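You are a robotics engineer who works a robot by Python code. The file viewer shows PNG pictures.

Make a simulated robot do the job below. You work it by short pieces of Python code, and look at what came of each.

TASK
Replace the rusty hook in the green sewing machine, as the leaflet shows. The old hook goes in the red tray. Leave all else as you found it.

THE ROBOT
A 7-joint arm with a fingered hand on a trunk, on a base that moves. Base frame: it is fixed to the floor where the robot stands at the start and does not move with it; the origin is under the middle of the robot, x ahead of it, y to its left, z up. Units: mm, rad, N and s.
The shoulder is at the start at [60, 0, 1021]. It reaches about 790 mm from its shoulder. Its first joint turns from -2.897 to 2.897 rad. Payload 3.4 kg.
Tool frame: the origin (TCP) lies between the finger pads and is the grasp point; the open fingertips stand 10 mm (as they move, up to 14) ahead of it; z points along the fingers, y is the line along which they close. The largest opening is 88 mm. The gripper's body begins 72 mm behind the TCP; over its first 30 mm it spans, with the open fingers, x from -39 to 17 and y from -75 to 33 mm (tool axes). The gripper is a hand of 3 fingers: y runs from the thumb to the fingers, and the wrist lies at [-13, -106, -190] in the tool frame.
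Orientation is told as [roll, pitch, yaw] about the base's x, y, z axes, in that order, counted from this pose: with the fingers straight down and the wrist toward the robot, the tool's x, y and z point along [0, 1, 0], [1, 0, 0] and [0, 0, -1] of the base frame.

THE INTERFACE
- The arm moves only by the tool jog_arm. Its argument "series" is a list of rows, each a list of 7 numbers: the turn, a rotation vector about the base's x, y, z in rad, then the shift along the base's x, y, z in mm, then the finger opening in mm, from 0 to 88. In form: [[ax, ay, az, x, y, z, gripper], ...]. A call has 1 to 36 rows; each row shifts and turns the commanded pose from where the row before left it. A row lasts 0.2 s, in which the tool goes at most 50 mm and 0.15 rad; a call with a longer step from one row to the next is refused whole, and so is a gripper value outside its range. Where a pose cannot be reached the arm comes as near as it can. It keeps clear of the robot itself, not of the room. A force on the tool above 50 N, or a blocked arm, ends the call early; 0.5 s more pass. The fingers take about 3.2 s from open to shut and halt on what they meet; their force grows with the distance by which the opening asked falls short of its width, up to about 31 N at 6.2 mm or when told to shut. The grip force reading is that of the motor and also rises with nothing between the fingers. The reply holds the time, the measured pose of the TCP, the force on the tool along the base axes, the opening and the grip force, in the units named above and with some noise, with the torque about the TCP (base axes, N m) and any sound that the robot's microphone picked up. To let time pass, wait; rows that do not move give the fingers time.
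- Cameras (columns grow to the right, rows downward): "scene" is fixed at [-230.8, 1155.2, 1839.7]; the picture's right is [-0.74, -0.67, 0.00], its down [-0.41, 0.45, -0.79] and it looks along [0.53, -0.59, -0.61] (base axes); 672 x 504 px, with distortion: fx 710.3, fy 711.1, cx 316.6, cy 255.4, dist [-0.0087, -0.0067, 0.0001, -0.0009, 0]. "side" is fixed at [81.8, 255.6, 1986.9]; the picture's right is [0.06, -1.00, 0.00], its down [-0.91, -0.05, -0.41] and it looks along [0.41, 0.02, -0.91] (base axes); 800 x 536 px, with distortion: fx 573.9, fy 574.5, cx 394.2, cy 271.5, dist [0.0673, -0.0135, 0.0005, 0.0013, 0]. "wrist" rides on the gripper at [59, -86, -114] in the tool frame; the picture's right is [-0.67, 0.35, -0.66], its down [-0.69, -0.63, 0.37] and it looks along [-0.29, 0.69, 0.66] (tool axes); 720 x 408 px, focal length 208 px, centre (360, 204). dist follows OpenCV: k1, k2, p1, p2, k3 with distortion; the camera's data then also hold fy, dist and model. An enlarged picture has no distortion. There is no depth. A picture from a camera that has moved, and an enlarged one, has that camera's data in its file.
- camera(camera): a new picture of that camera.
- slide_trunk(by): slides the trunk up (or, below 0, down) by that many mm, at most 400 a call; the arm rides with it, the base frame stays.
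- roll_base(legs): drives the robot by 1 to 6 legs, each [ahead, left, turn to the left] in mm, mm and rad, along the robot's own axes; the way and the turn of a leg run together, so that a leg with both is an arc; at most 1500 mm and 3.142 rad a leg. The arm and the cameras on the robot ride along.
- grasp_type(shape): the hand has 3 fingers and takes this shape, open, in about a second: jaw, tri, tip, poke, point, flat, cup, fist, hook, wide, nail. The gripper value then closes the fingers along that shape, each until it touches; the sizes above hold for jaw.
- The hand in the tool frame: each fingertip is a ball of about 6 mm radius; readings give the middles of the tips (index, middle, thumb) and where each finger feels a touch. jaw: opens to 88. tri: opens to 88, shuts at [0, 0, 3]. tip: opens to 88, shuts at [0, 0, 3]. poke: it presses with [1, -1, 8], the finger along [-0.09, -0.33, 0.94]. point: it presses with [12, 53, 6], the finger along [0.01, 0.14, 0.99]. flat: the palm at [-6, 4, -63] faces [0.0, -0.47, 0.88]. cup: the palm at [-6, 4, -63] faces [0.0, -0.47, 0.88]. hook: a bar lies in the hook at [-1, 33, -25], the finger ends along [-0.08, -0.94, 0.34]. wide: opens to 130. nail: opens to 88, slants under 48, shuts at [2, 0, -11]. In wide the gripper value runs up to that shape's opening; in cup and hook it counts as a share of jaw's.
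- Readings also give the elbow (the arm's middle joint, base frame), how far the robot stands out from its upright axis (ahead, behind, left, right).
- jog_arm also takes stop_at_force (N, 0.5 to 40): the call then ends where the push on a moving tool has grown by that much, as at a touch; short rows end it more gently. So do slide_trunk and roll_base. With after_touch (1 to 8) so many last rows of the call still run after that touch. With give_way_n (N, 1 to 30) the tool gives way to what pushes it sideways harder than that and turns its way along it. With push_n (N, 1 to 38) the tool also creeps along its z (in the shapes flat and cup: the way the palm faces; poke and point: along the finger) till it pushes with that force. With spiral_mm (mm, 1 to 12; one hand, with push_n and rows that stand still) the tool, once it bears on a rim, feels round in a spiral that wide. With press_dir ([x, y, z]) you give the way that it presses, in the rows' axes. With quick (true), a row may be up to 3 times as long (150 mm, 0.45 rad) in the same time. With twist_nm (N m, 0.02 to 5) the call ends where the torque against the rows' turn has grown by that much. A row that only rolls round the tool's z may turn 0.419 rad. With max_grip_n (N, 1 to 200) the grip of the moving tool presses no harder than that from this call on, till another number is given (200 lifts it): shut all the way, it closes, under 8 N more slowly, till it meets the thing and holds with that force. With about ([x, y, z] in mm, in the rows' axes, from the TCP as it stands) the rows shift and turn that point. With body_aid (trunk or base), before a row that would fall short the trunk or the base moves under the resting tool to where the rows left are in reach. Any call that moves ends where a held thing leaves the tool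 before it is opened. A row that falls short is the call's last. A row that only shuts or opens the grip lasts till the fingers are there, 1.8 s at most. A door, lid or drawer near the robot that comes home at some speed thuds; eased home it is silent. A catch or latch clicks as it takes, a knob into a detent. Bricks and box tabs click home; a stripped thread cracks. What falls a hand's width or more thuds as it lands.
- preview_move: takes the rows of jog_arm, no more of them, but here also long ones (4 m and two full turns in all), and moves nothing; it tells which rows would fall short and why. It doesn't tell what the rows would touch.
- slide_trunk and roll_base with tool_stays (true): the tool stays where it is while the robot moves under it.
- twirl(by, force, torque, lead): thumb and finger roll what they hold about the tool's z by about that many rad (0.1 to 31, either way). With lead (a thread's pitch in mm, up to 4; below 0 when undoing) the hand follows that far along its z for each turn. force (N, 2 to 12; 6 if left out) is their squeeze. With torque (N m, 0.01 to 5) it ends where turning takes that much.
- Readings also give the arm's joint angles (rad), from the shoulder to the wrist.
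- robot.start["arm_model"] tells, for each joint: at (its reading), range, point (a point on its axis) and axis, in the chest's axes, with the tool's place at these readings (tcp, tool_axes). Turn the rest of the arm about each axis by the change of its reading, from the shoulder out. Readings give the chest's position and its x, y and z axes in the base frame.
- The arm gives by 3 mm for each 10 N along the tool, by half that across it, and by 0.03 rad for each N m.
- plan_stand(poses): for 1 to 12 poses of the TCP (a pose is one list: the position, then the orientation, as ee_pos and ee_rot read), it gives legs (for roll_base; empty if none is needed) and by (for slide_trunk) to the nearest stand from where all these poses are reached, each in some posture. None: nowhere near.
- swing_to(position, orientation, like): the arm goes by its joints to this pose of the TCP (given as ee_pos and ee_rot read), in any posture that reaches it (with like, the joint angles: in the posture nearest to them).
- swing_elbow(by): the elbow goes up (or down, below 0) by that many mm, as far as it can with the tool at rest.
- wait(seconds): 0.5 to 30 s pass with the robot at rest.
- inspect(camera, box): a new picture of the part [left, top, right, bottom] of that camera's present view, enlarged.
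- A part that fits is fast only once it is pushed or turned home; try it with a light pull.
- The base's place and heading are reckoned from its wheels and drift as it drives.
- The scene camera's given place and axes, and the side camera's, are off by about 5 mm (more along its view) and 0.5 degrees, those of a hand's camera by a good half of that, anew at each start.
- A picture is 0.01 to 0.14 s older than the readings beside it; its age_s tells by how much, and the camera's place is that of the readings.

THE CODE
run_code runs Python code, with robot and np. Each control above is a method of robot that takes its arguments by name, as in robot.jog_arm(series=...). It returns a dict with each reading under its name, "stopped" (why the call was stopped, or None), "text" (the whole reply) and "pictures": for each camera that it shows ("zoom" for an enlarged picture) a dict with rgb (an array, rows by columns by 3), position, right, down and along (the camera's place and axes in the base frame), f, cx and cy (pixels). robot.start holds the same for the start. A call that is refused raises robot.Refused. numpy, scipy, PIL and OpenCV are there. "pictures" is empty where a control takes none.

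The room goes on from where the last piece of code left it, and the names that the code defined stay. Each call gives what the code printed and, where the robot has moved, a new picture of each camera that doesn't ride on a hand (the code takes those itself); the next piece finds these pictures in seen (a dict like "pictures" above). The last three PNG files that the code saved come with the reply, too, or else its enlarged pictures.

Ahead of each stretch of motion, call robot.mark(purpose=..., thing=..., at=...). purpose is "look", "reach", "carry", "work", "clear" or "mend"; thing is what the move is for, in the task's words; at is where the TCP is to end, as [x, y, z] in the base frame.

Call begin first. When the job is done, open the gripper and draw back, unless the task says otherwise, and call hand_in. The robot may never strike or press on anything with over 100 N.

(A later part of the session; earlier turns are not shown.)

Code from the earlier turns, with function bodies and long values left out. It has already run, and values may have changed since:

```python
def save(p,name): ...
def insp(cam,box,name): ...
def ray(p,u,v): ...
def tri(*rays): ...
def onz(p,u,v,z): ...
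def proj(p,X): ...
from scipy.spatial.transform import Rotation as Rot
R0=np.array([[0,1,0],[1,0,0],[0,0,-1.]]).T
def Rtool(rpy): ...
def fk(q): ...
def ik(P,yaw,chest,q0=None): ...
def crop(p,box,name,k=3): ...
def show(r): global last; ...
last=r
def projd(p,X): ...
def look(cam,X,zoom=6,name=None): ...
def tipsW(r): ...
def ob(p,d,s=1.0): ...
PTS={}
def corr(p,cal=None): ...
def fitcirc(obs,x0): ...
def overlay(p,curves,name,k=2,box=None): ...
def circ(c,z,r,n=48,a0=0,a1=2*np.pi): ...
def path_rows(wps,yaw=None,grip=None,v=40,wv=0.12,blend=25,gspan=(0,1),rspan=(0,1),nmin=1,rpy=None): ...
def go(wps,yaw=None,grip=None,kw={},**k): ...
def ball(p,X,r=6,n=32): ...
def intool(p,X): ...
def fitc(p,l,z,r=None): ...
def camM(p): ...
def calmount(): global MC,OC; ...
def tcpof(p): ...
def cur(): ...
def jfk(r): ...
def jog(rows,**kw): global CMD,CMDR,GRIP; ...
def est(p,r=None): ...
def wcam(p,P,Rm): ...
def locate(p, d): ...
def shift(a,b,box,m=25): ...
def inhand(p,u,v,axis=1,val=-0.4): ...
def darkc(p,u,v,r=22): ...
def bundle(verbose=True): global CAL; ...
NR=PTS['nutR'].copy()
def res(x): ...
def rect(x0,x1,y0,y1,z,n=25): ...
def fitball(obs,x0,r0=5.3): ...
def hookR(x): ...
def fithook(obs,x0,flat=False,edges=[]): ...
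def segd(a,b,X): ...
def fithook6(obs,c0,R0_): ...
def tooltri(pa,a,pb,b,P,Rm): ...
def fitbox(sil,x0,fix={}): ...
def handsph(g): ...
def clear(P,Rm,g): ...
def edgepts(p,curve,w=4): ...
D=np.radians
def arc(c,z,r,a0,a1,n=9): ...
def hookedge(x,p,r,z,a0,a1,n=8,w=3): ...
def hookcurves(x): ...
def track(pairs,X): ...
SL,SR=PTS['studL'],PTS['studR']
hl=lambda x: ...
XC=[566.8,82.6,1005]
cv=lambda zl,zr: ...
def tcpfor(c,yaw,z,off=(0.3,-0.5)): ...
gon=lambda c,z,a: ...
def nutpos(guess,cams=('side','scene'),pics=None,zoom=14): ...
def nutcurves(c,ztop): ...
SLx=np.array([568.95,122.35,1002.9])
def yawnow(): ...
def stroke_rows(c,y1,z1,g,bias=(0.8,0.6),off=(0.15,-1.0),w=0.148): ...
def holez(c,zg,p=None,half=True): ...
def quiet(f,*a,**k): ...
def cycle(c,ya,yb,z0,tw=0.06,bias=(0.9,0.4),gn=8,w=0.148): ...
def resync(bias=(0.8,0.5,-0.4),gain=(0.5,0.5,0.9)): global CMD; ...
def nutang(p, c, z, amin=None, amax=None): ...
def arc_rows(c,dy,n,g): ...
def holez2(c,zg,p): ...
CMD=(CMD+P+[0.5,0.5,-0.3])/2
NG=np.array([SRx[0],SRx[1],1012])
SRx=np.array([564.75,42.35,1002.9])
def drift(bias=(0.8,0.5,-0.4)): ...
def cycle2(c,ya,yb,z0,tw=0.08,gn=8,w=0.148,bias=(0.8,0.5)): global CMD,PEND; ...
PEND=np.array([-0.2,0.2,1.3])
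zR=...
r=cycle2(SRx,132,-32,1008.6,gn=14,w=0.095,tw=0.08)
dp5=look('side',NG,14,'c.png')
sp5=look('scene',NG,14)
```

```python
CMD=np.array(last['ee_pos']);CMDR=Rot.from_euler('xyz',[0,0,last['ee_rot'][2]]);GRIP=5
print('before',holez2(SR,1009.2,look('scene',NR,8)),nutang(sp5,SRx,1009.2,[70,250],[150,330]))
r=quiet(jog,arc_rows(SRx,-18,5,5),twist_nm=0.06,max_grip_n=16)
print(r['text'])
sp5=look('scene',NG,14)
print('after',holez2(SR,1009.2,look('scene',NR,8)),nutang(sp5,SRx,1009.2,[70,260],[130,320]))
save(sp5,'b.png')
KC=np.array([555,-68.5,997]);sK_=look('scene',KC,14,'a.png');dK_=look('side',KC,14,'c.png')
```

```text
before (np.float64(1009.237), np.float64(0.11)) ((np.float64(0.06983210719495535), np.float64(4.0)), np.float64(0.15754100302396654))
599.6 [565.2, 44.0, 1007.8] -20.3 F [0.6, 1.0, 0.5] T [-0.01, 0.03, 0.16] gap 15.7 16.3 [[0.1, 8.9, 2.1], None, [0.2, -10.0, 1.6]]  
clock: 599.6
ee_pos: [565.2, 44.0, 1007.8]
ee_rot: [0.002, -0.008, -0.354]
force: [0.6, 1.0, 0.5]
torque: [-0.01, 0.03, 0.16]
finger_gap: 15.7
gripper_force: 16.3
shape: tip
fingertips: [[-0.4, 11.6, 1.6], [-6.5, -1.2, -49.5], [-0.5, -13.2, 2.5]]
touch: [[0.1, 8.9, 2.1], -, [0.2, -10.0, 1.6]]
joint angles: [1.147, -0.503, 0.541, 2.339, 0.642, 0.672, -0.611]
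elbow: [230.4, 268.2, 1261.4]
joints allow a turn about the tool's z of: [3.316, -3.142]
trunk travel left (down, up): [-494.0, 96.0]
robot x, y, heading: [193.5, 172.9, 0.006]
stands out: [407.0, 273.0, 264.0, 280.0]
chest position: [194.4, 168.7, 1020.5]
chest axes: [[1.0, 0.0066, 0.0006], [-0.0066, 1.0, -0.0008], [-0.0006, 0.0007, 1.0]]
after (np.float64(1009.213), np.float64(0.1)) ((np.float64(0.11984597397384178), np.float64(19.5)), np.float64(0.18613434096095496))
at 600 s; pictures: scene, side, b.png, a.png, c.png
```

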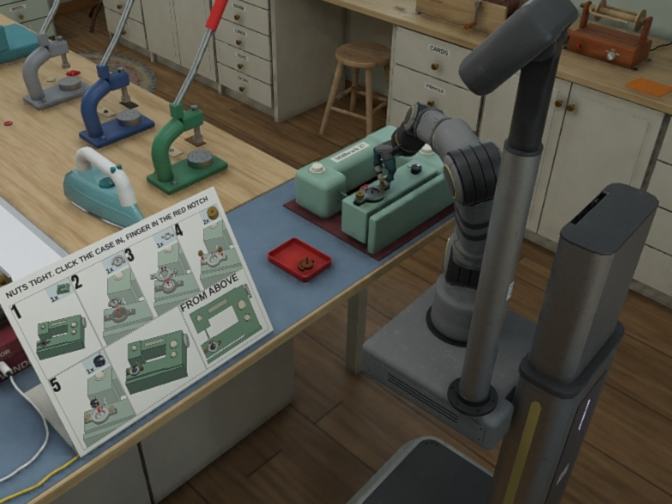

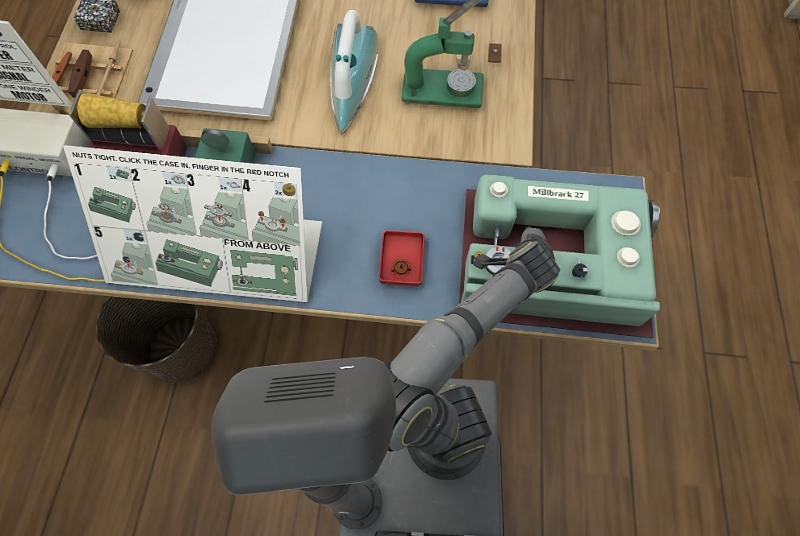

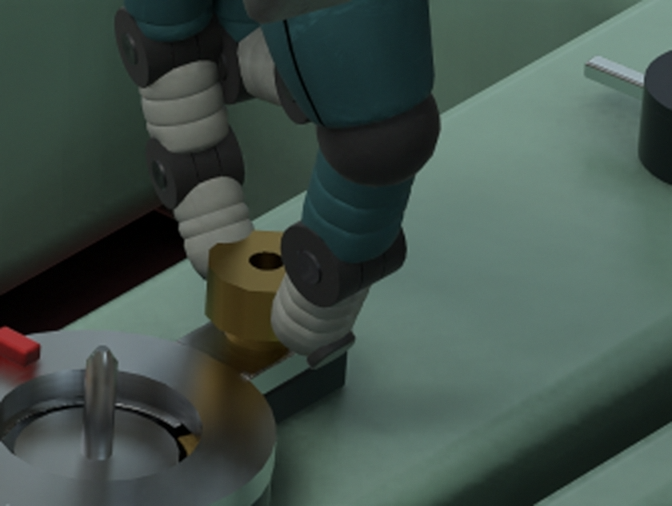

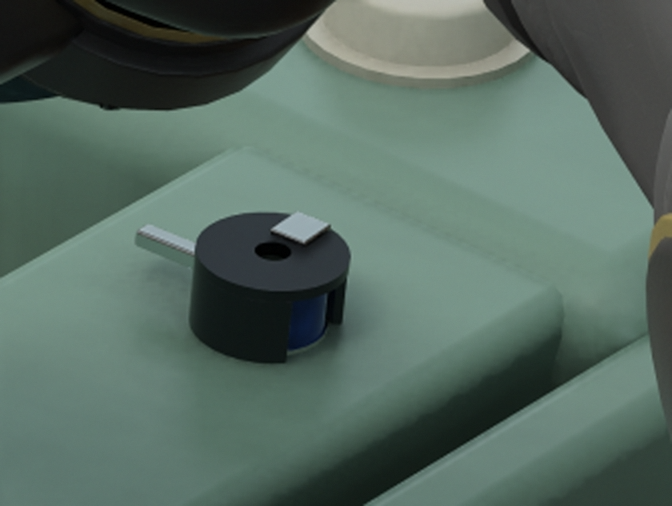

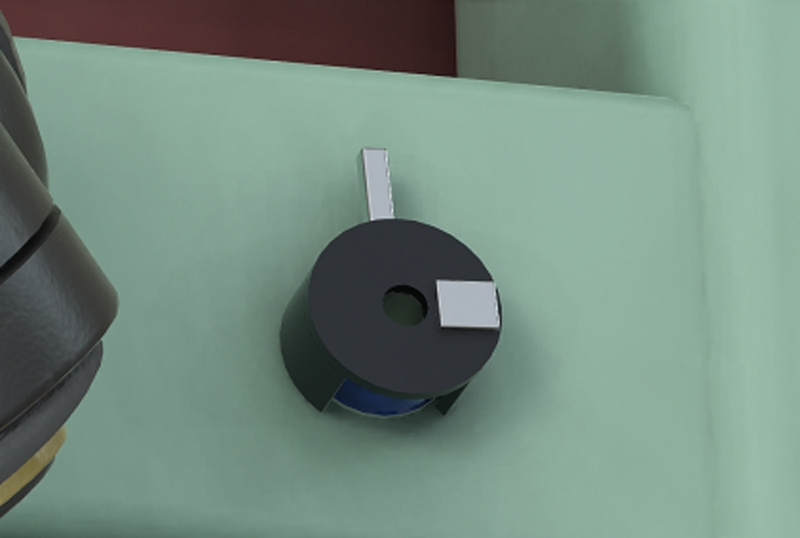

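```python
sKc,dKc=corr(sK_),corr(dK_)
KC,e_=tri(ray(sKc,272.5,250.5),ray(dKc,405,305));print(KC,e_)
ft,e_=tri(ray(sKc,141,227),ray(dKc,374.5,149));print(ft,e_)
fb=onz(dKc,382,218,ft[2]);print(fb)
print('finger dir',np.degrees(np.arctan2(*(ft-KC)[1::-1])),np.degrees(np.arctan2(*(ft-fb)[1::-1])),np.linalg.norm((ft-KC)[:2]))
print('finger width',np.linalg.norm(onz(dKc,362,149,ft[2])-onz(dKc,387,149,ft[2])))
q=corr(dp5)
b1=onz(q,46,160,999.4);b2=onz(q,134,169,999.4);print(b1,b2,(b1+b2)/2,onz(q,60,162,999.4),onz(q,120,168,999.4))
pt=tri(ray(q,96,283),ray(corr(sp5),103,349));print('post',pt)
POST=pt[0];print('notch dir',np.degrees(np.arctan2(*((b1+b2)/2-POST)[1::-1])))
crop(dK_,(260,120,540,440),'c.png',3);crop(dp5,(0,110,260,440),'a.png',3);crop(sK_,(110,180,390,380),'b.png',3)
```

```text
[554.63  -68.927 997.807] [0.06764187151437713, 0.06764187151434192]
[580.551 -68.395 992.221] [0.20246033026127946, 0.2024603302611809]
[570.022 -68.675 992.221]
finger dir 1.1741140633727003 1.5196690429933033 25.926946389683764
finger width 3.381337098802469
[590.158  86.663 999.4  ] [589.445  74.759 999.4  ] [589.802  80.711 999.4  ] [589.958  84.77  999.4  ] [589.493  76.653 999.4  ]
post (array([ 566.522,   82.222, 1010.384]), [0.03378372841488654, 0.033783728415093604])
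notch dir -3.712408647800147
at 600 s; pictures: c.png, a.png, b.png
```

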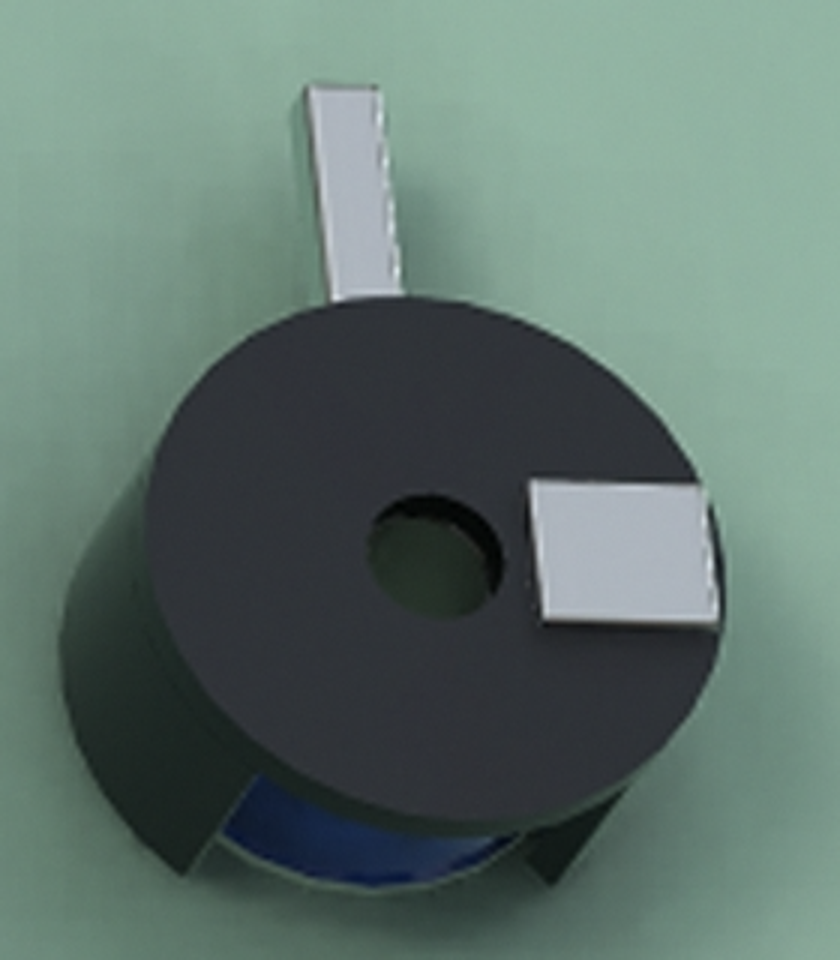

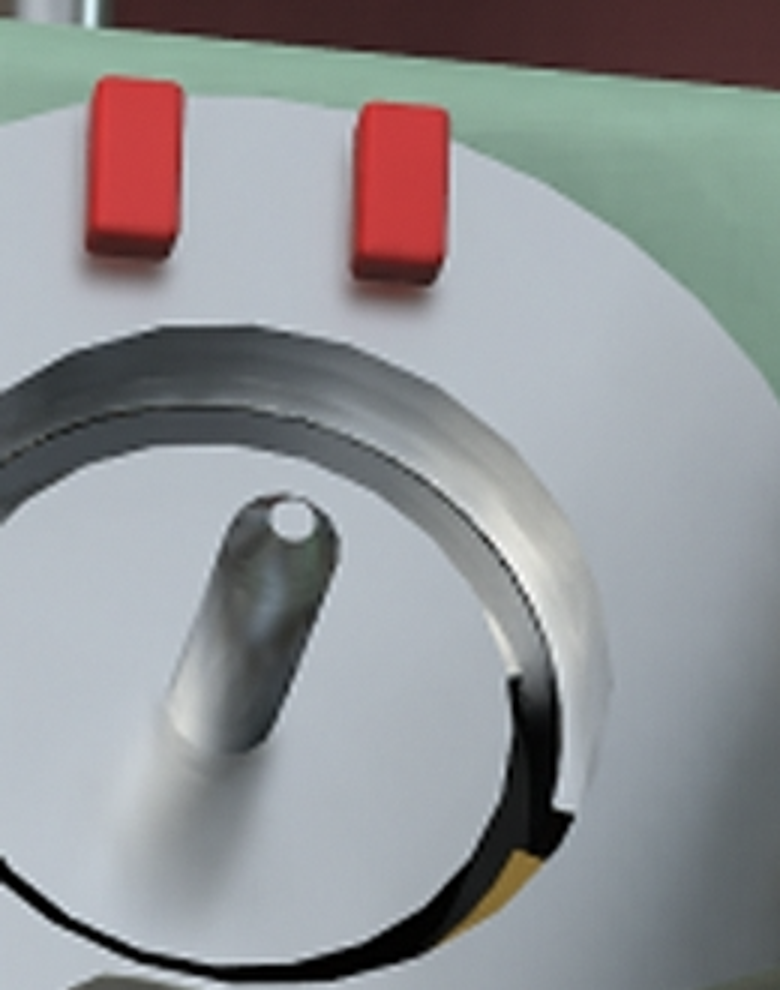

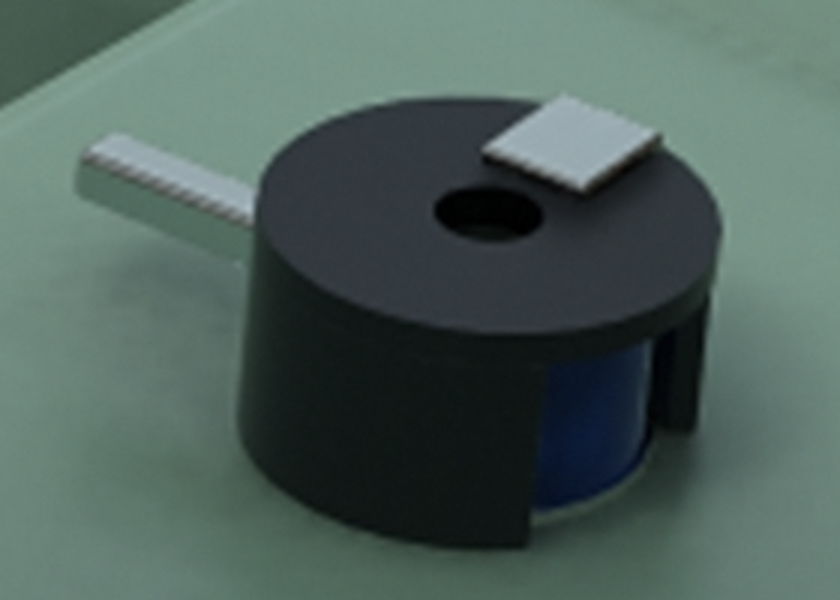

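```python
robot.mark(purpose="clear",thing="right nut",at=[565,43,1027])
r=quiet(jog,[[0,0,0,0,0,0,28]])
CMD=CMD+drift((0.5,0.5,-0.3))
CMDR=Rot.from_euler('xyz',np.array(last['ee_rot'])*[0.7,0.7,1])
T=tcpfor(KC,55,1012,(0.5,-0.6))
robot.mark(purpose="reach",thing="bobbin case",at=[float(T[0]),float(T[1]),999])
r=quiet(go,[[CMD[0],CMD[1],1031],[T[0],T[1]+8,1028],T+[0.5,0.7,0]],55,36,v=24,wv=0.135,blend=14,rspan=(0.05,0.97),gspan=(0.2,0.8))
wp=look('wrist',KC,4,'a.png');dn_=look('side',KC,14,'c.png');sn_=look('scene',KC,14,'b.png')
P,Rm=est(wp);print(P,Rm.as_euler('xyz'),T)
sBoth=look('scene',XC,8);dBoth=look('side',XC,10);print(holez2(SLx,1009,sBoth),holez2(SR,1009.2,sBoth))
save(dBoth,'c.png');save(wp,'a.png');save(sn_,'b.png')
```

```text
601.2 [565.1, 43.4, 1008.3] -20.7 F [-0.2, 0.2, -1.1] T [0.01, 0.01, 0.02] gap 30.0 0.1 None  
  est [ 565.14   42.65 1008.71] drift [ 1.3   1.25 -1.19]
604.7 [554.3, -69.6, 1012.3] 55.1 F [-0.2, 0.4, -0.1] T [0.0, -0.01, -0.03] gap 36.9 0.1 None  
[ 554.978  -70.244 1011.978] [-0.004  0.004  0.961] [ 555.384  -68.722 1012.   ]
(np.float64(1009.093), np.float64(0.05)) (np.float64(1009.349), np.float64(0.1))
at 605 s; pictures: scene, side, c.png, a.png, b.png
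```

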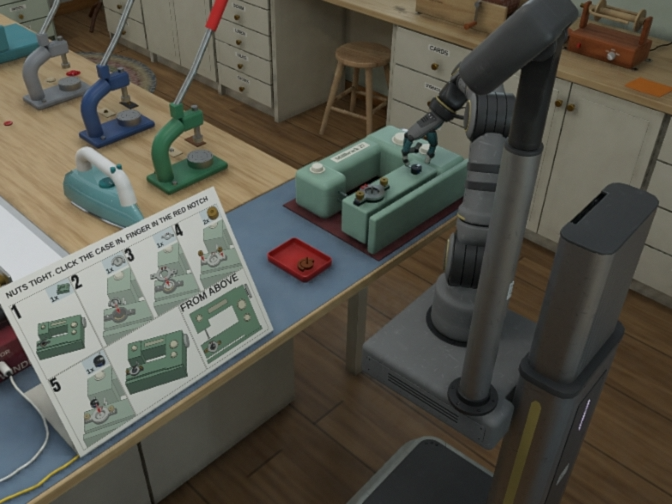

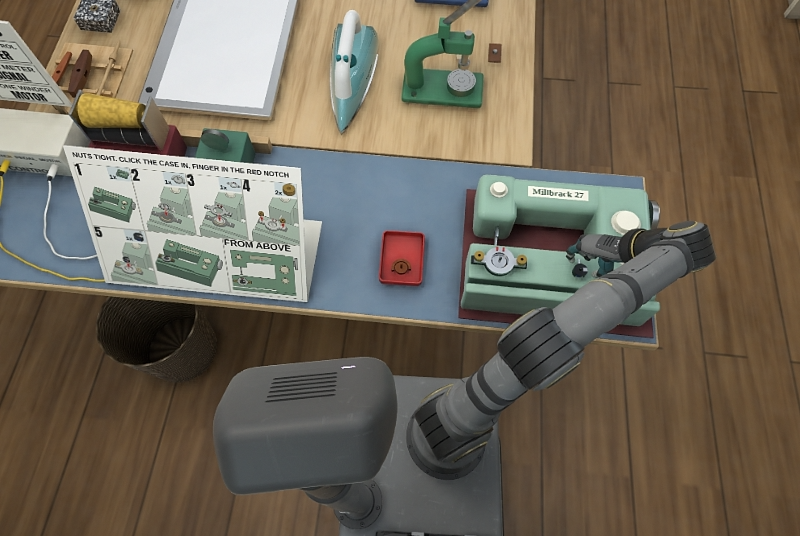

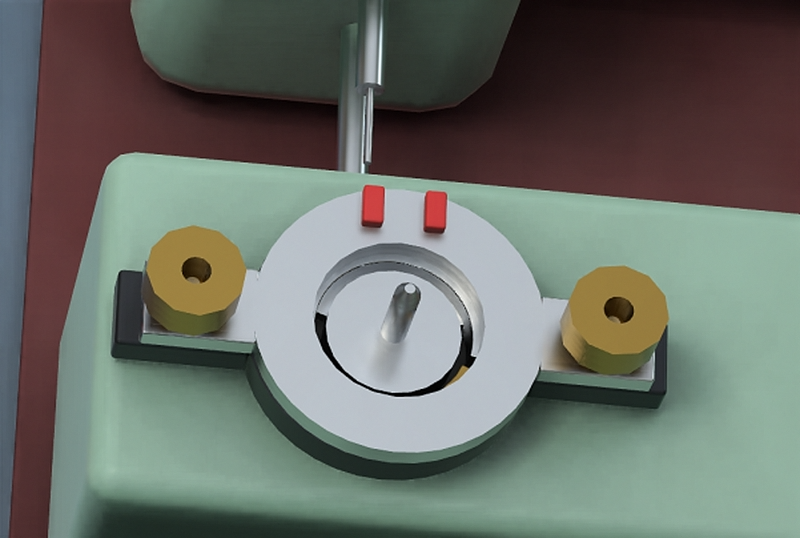

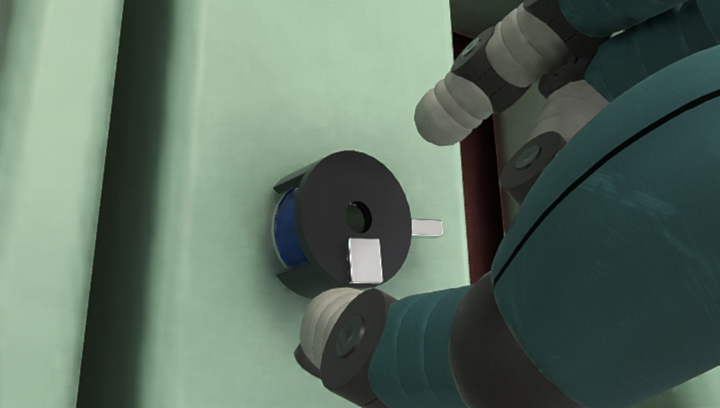

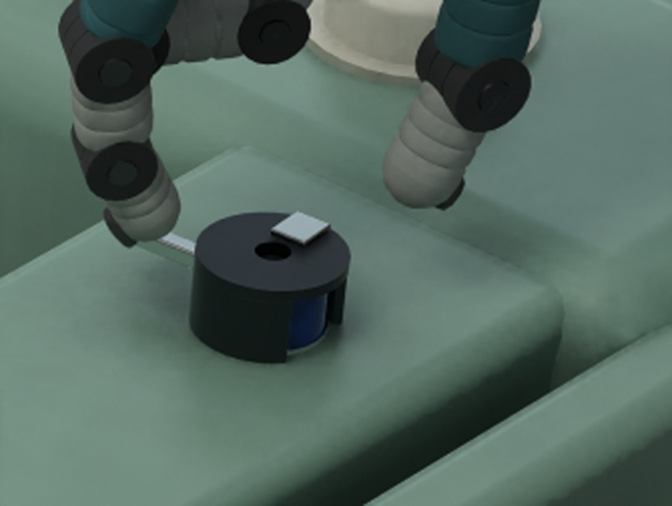

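```python
PTS['KC']=KC
Pl,Rl=locate(wp,{'KC':(358.5,217)});print(Pl)
CMD=Pl.copy();CMDR=Rot.from_euler('xyz',Rl.as_euler('xyz')+[0.002,0.001,0])
T=tcpfor(KC,55,999.2,(0.5,-0.6))
r=quiet(go,[T],55,v=6,kw=dict(stop_at_force=4))
wp=look('wrist',KC,4,'a.png');P,Rm=est(wp);print(P,Rm.as_euler('xyz'),T)
if not r['stopped'] and np.abs(P-T).max()<1.5:
    r=quiet(jog,[[0,0,0,0,0,0,15]],max_grip_n=14)
wp=look('wrist',KC,5,'a.png');P,Rm=est(wp);print(P,Rm.as_euler('xyz'))
dn2=look('side',KC,14,'c.png');sn2=look('scene',KC,14,'b.png')
```

```text
est [ 554.978  -70.244 1011.978] corr [0.061 0.165 0.091] res 0.2
[ 555.039  -70.079 1012.07 ]
605.9 [558.1, -67.5, 999.5] 55.1 F [0.1, -0.1, 0.3] T [0.02, 0.02, -0.02] gap 36.9 0.1 None  
[557.804 -67.988 999.466] [-0.003  0.003  0.961] [555.384 -68.722 999.2  ]
[557.804 -67.988 999.466] [-0.003  0.003  0.961]
at 606 s; pictures: scene, side, a.png, c.png, b.png
```

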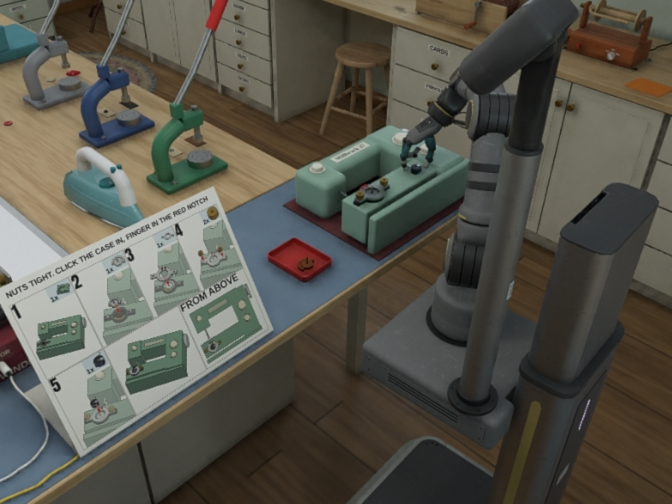

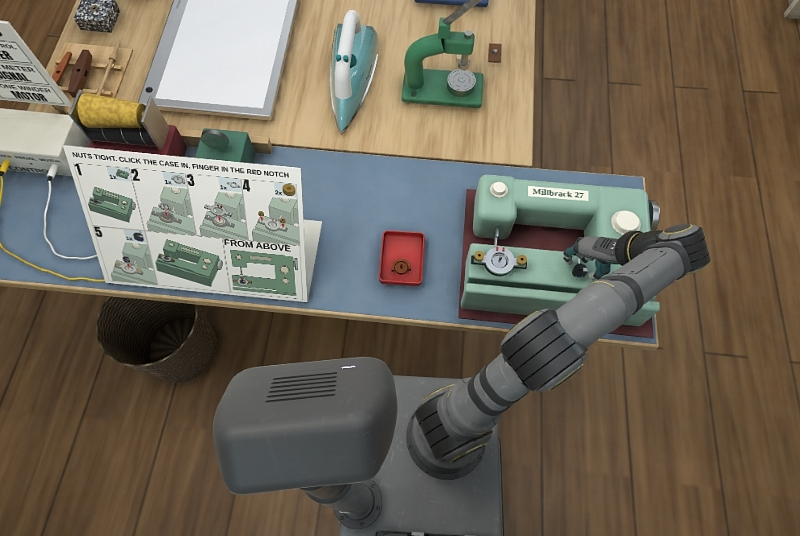

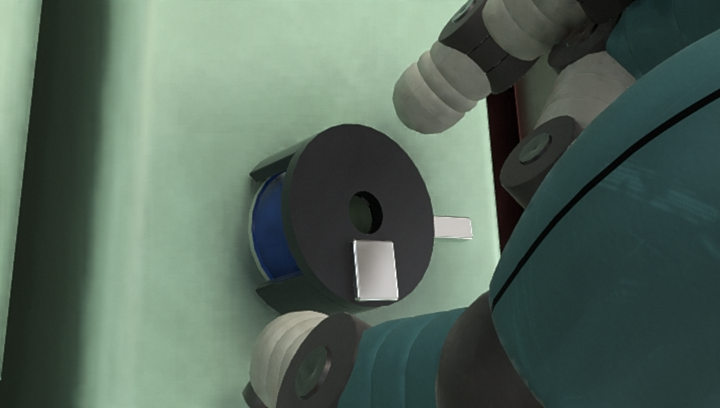

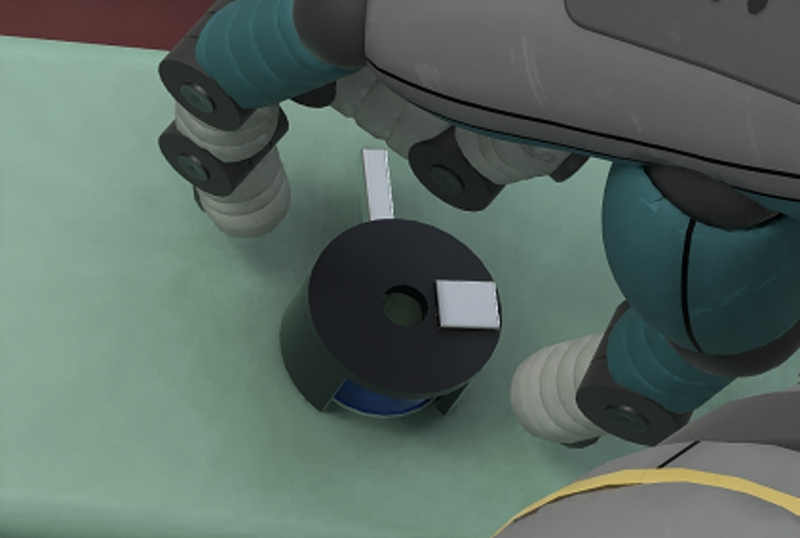

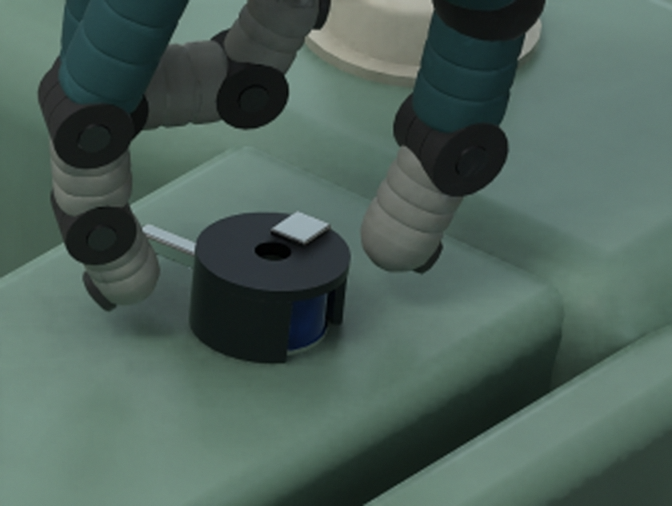

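```python
Pl,Rl=locate(wp,{'KC':(366,212.5)});print(Pl)
d_=(T-Pl)*0.8;d_[2]=-0.2;print(d_)
r=quiet(jog,[[0,0,0,*(d_*0.6),32],[0,0,0,*(d_*0.4),32],[0,0,0,0,0,0,15]],max_grip_n=14)
wp=look('wrist',KC,5,'a.png');P,Rm=est(wp);print(P,Rm.as_euler('xyz'))
dn2=look('side',KC,14,'c.png');sn2=look('scene',KC,14,'b.png')
```

```text
est [557.804 -67.988 999.466] corr [-0.251 -0.383 -0.319] res 0.4
[557.553 -68.371 999.147]
[-1.735 -0.281 -0.2  ]
607.5 [554.9, -68.4, 999.6] 54.9 F [0.0, 0.4, 0.0] T [0.0, 0.02, 0.02] gap 22.5 14.3 [[-0.4, 13.3, 3.1], None, [0.5, -11.5, 2.4]]  
[555.881 -68.824 998.728] [-0.003  0.003  0.96 ]
at 607 s; pictures: scene, side, a.png, c.png, b.png
```

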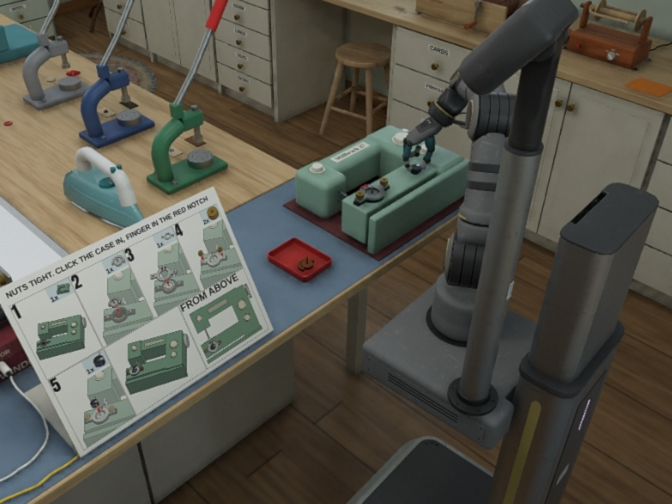

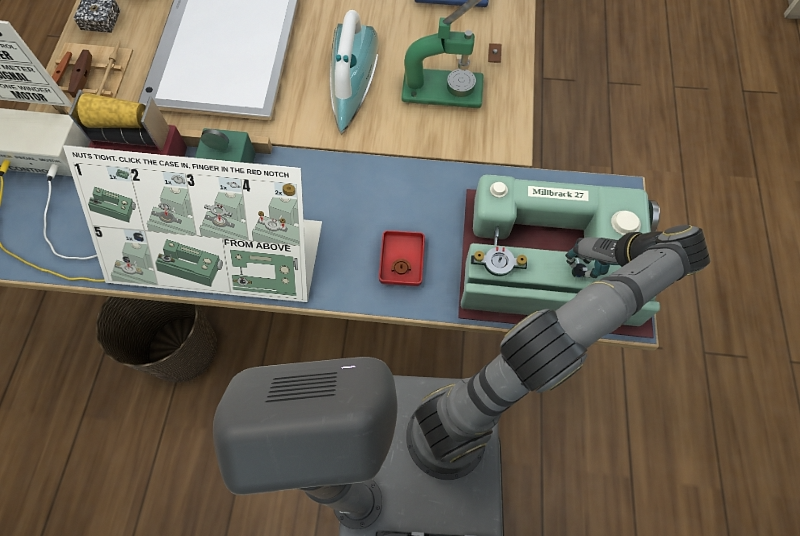

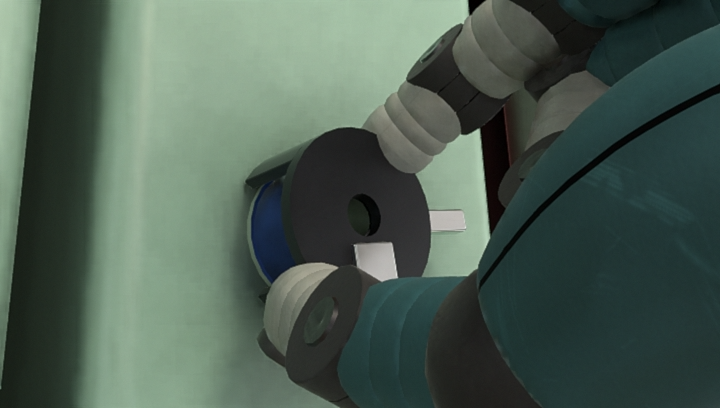

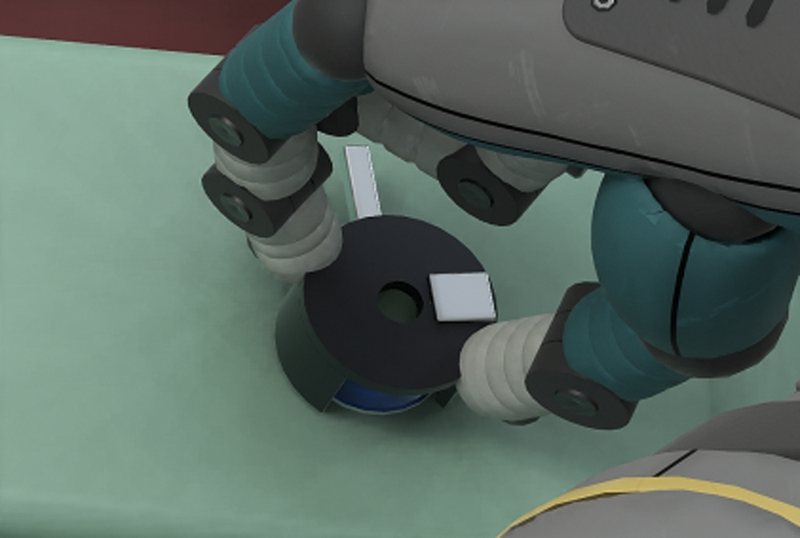

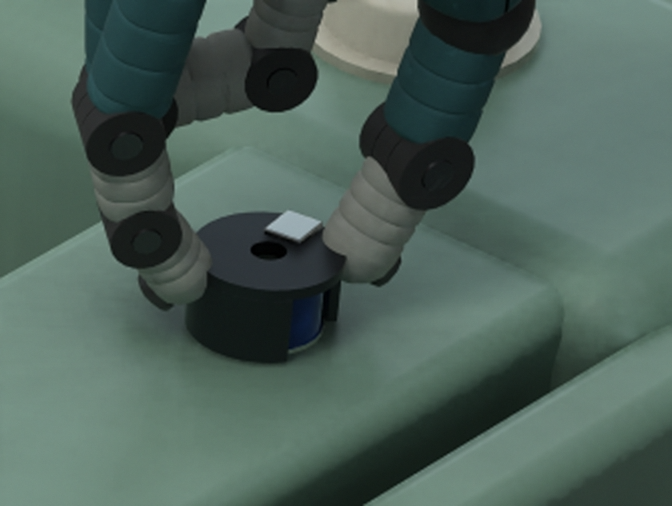

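```python
k_,e_=tri(ray(corr(sn2),267,250),ray(corr(dn2),401,301.5),ray(corr(wcam(wp,P,Rm)),364,215.5));print(k_,e_)
ft=onz(corr(dn2),356,145.5,k_[2]-5.6);fd=np.degrees(np.arctan2(*(ft-k_)[1::-1]));print(ft,fd)
offK=(Rm.as_matrix()@R0).T@(k_-P);print(offK,inhand(wp,364,215.5,2,offK[2]))
wCase0=wp
CMD=P+[0.3,0.3,0];CMDR=Rot.from_euler('xyz',[-0.001,0.003,0.96])
yk=55-(fd+3.7)
POST=np.array([566.65,82.15,1010.4])
T=tcpfor(POST,yk,1028-offK[2],offK[:2]);print(T,yk)
robot.mark(purpose="carry",thing="bobbin case",at=[float(T[0]),float(T[1]),1006.5])
r=quiet(go,[[CMD[0],CMD[1]+2,1038],[T[0],T[1]-4,1040],T+[0.4,0.3,0]],yk,v=22,blend=18)
KG=np.array([POST[0],POST[1],1014])
wp=look('wrist',KG,4);P,Rm=est(wp);n_=P+Rm.as_matrix()@R0@offK;print(P,Rm.as_euler('xyz'),n_)
dp=look('side',KG,14);sp=look('scene',KG,14)
def casecurves(c,zt,a=-3.7):
    u=np.array([np.cos(D(a)),np.sin(D(a)),0])
    return [circ(c,zt,13,48),circ(c,zt,3,18),circ(c,zt-14,13,48),np.array([[c[0],c[1],zt-5.6]+u*t for t in np.arange(13,26.1,1)])]
zt=n_[2]
overlay(dp,casecurves(POST,zt),'c.png',2);overlay(sp,casecurves(POST,zt),'b.png',2);overlay(wcam(wp,P,Rm),casecurves(POST,zt),'a.png',2)
```

```text
[555.304 -68.521 997.662] [0.2361604990743588, 0.16938608597121269, 0.07854165157785564]
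[580.811 -66.039 992.062] 5.558566737274512
[ 0.65  -0.079  1.064] [ 0.689 -0.175  1.064]
[ 567.17    81.753 1026.936] 45.74143326272549
610.4 [565.3, 82.7, 1028.8] 45.9 F [0.3, -0.1, -0.2] T [0.01, 0.02, 0.01] gap 22.3 14.3 [[1.4, 12.7, 3.4], None, [-0.1, -11.6, 3.2]]  
[ 565.948   82.162 1027.704] [ 0.002 -0.004  0.802] [ 565.428   82.562 1026.641]
at 610 s; pictures: scene, side, c.png, b.png, a.png
```

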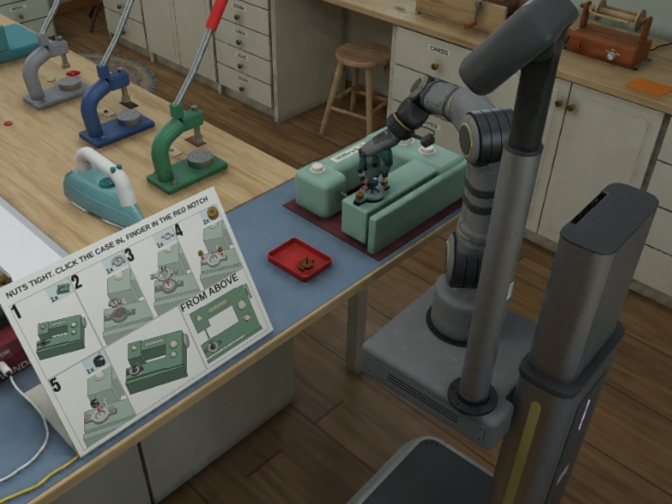

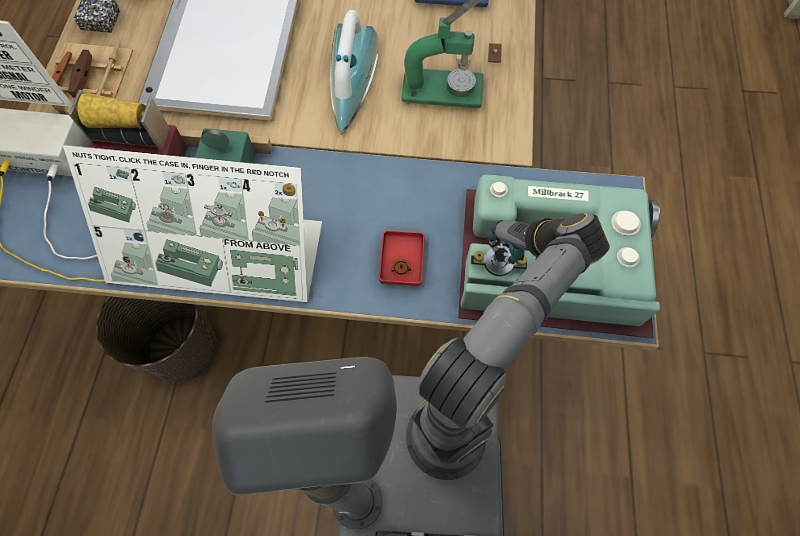

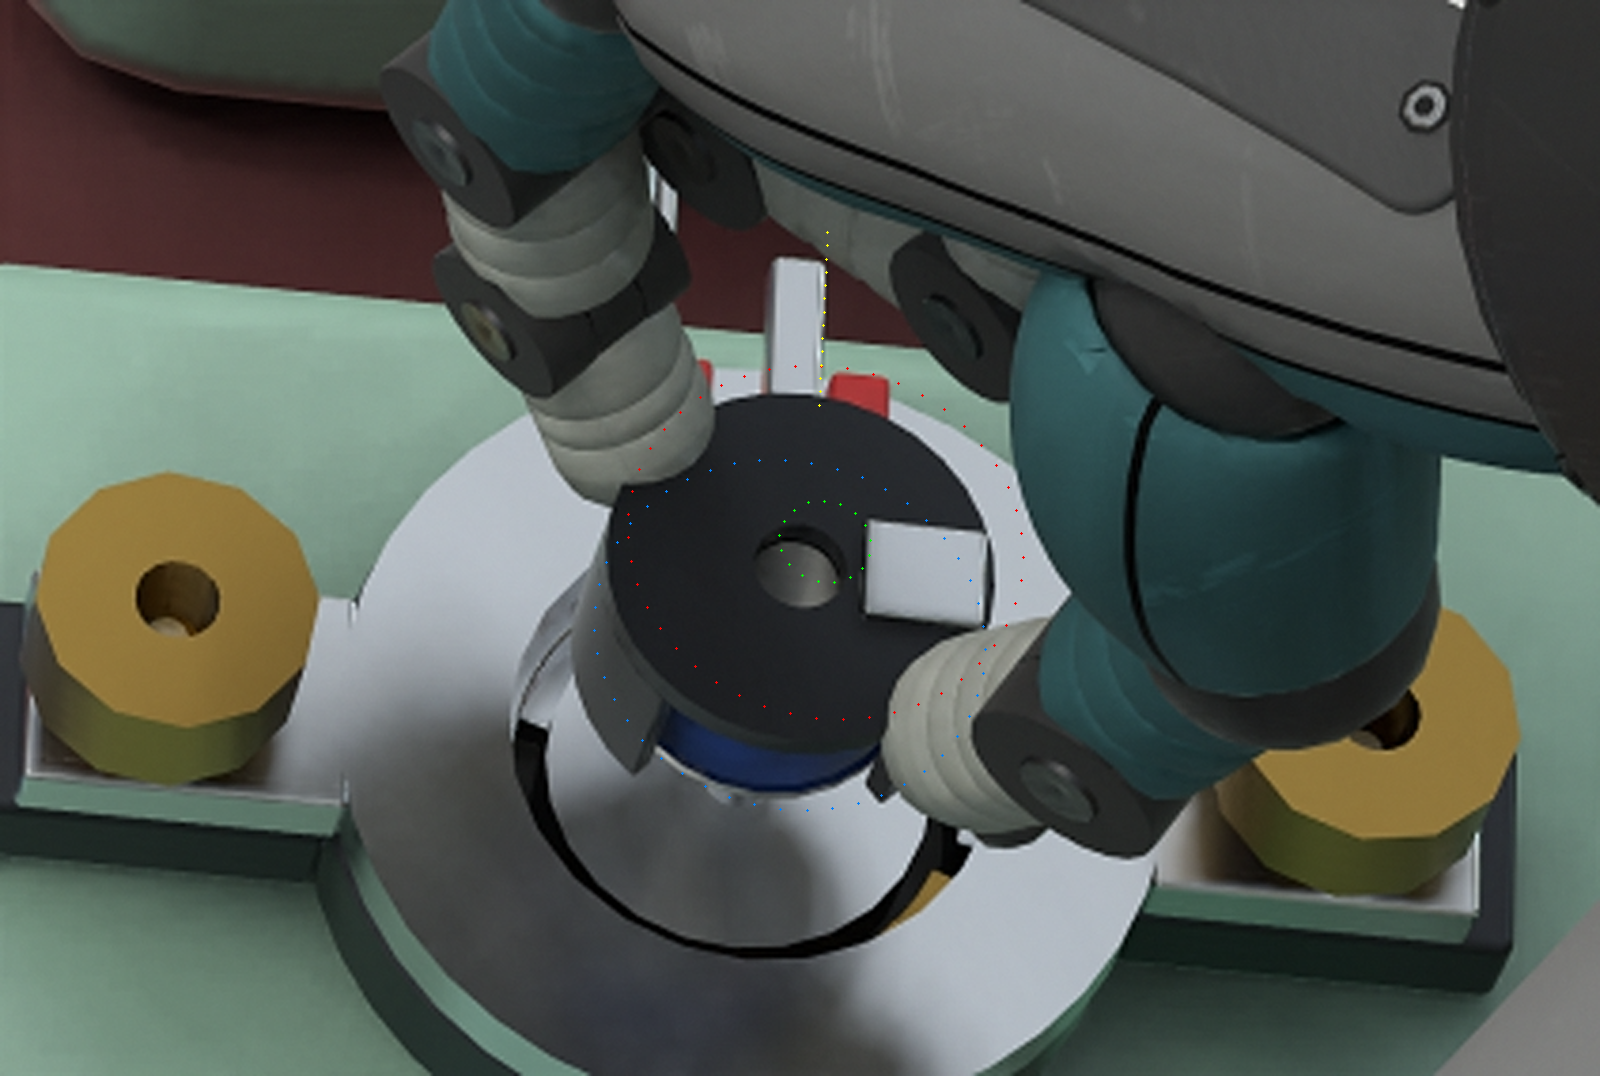

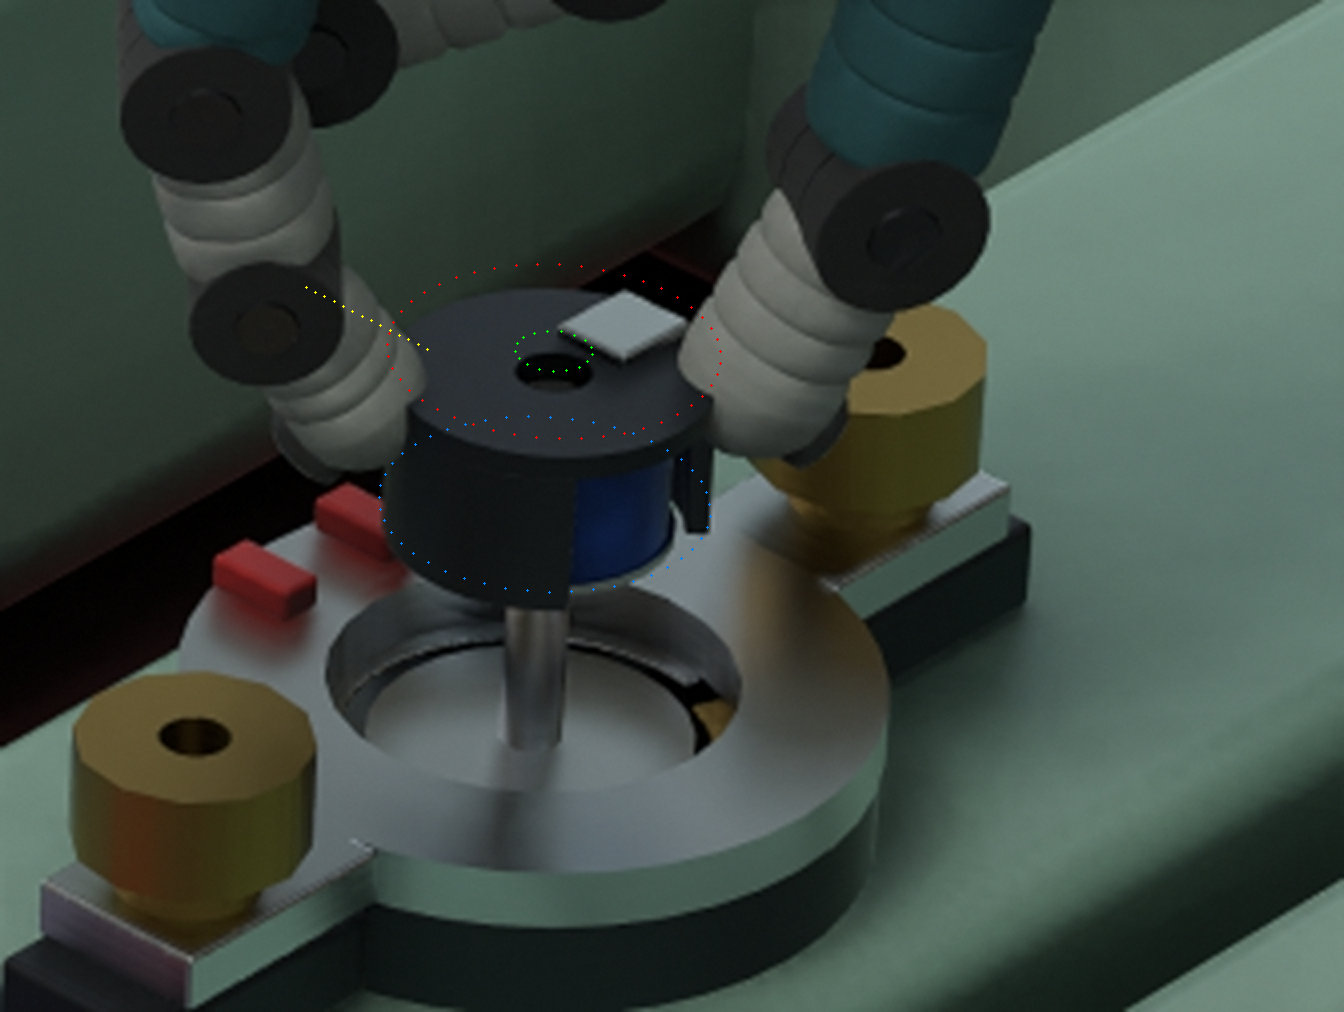

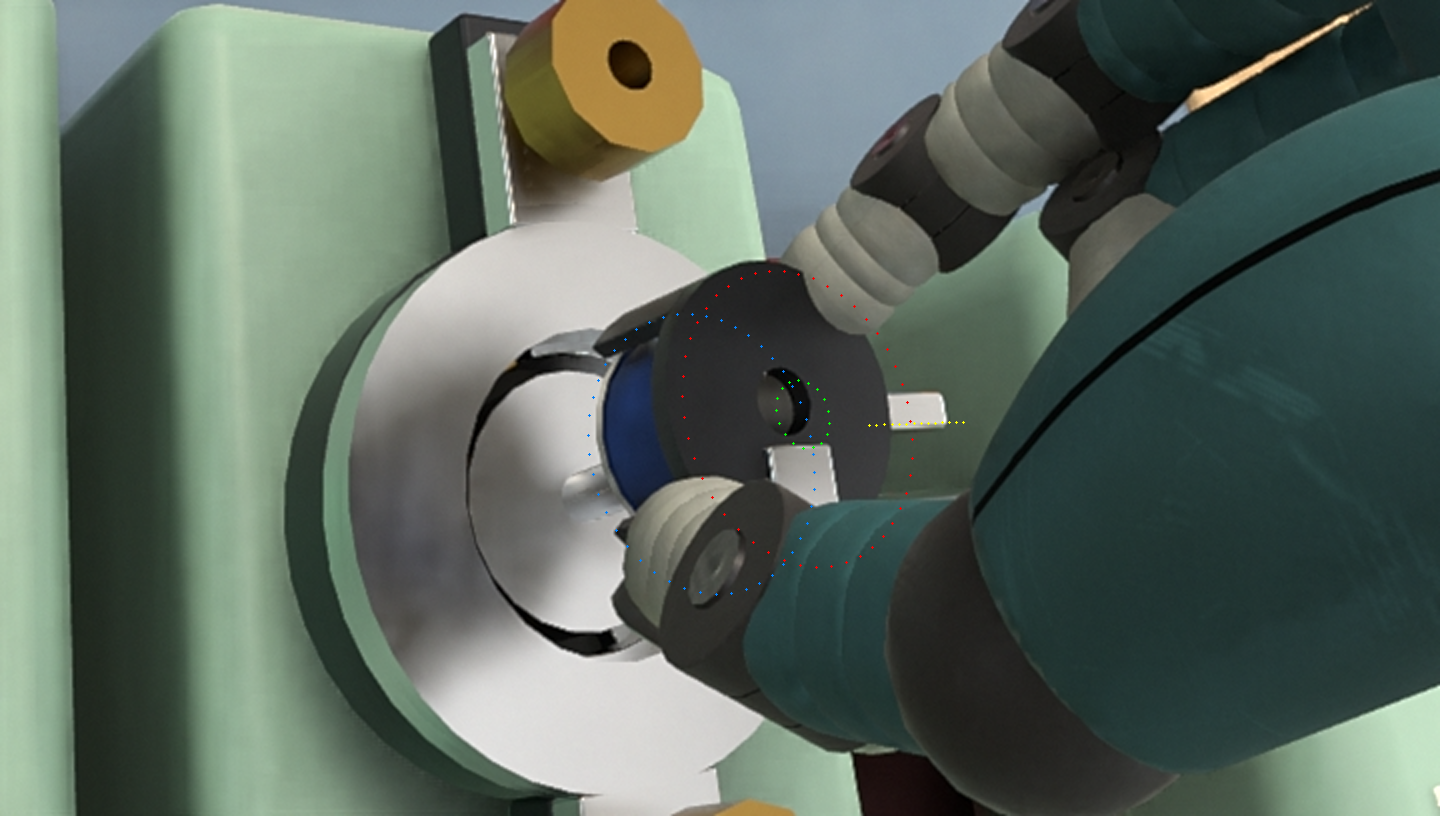

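```python
dq_,sq_,wq_=corr(dp),corr(sp),corr(wcam(wp,P,Rm))
k_,e_=tri(ray(dq_,*hl((800,566))),ray(sq_,*hl((553,372))),ray(wq_,*hl((783,401))));print(k_,e_)
k2,e_=tri(ray(dq_,*hl((800,566))),ray(sq_,*hl((553,372))));print(k2,e_)
a_,e_=tri(ray(dq_,*hl((637,772))),ray(sq_,*hl((571,608))),ray(wq_,*hl((595,348))));print(a_,e_,a_-k_,np.linalg.norm((a_-k_)[:2]))
b_,e_=tri(ray(dq_,*hl((882,801))),ray(sq_,*hl((708,533))),ray(wq_,*hl((615,531))));print(b_,e_,b_-k_,np.linalg.norm((b_-k_)[:2]))
f_,e_=tri(ray(dq_,*hl((800,260))),ray(wq_,*hl((944,409))));print(f_,e_,f_-k_,np.degrees(np.arctan2(*(f_-k_)[1::-1])))
a0_,e_=tri(ray(dKc,321.5,412),ray(sKc,286,362));b0_,e_=tri(ray(dKc,444.5,415.5),ray(sKc,342,323.5))
Rz=Rot.from_rotvec([0,0,D(-4.5)]);print('ref',Rz.apply(a0_-KC),Rz.apply(b0_-KC))
pb=tri(ray(corr(dBoth),410,289),ray(corr(sp5),103,349));print(pb)
```

```text
[ 565.325   83.629 1025.925] [0.1502017577350524, 0.1661600858931253, 0.05877015784382489]
[ 565.255   83.723 1026.039] [0.14755205659644818, 0.14755205659632997]
[ 555.998   92.402 1012.568] [0.03941823186881308, 0.19178476841024383, 0.22576592668912923] [ -9.327   8.773 -13.357] 12.804938472202288
[ 554.98    76.193 1012.3  ] [0.13035360655168368, 0.06730741722455852, 0.17500693216876825] [-10.345  -7.436 -13.625] 12.740404783454219
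[ 590.862   82.111 1020.411] [0.09598848308195135, 0.09598848308191048] [25.537 -1.517 -5.514] -3.400734749046044
ref [ -9.243   8.588 -14.009] [-10.167  -7.863 -14.006]
(array([ 566.604,   82.042, 1010.241]), [0.07925082672251323, 0.07925082672256833])
at 610 s; pictures: none, as the robot has not moved
```

```python
r=quiet(jog,[[0,0,0,0.8,-1.0,-0.3,15],[0,0,0,0.45,-0.65,-0.7,15]],stop_at_force=3)
dp2=look('side',KG,14);sp2=look('scene',KG,14)
mv=track([(dp,dp2,(370,250,490,320)),(sp,sp2,(250,145,345,205))],k_);n2=k_+mv;print(mv,n2)
overlay(dp2,casecurves(POST,n2[2]),'c.png',2);overlay(sp2,casecurves(POST,n2[2]),'b.png',2)
```

```text
611.0 [566.2, 81.4, 1026.8] 45.9 F [-0.2, 0.1, -0.1] T [0.03, -0.02, 0.0] gap 22.3 13.9 [[1.9, 13.1, 2.7], None, [1.1, -12.3, 2.0]]  
[ 7.75  -2.375] 0.996
[ 1.375 -1.625] 0.997
[ 0.611 -1.114 -0.447] [ 565.936   82.515 1025.479]
at 611 s; pictures: scene, side, c.png, b.png
```

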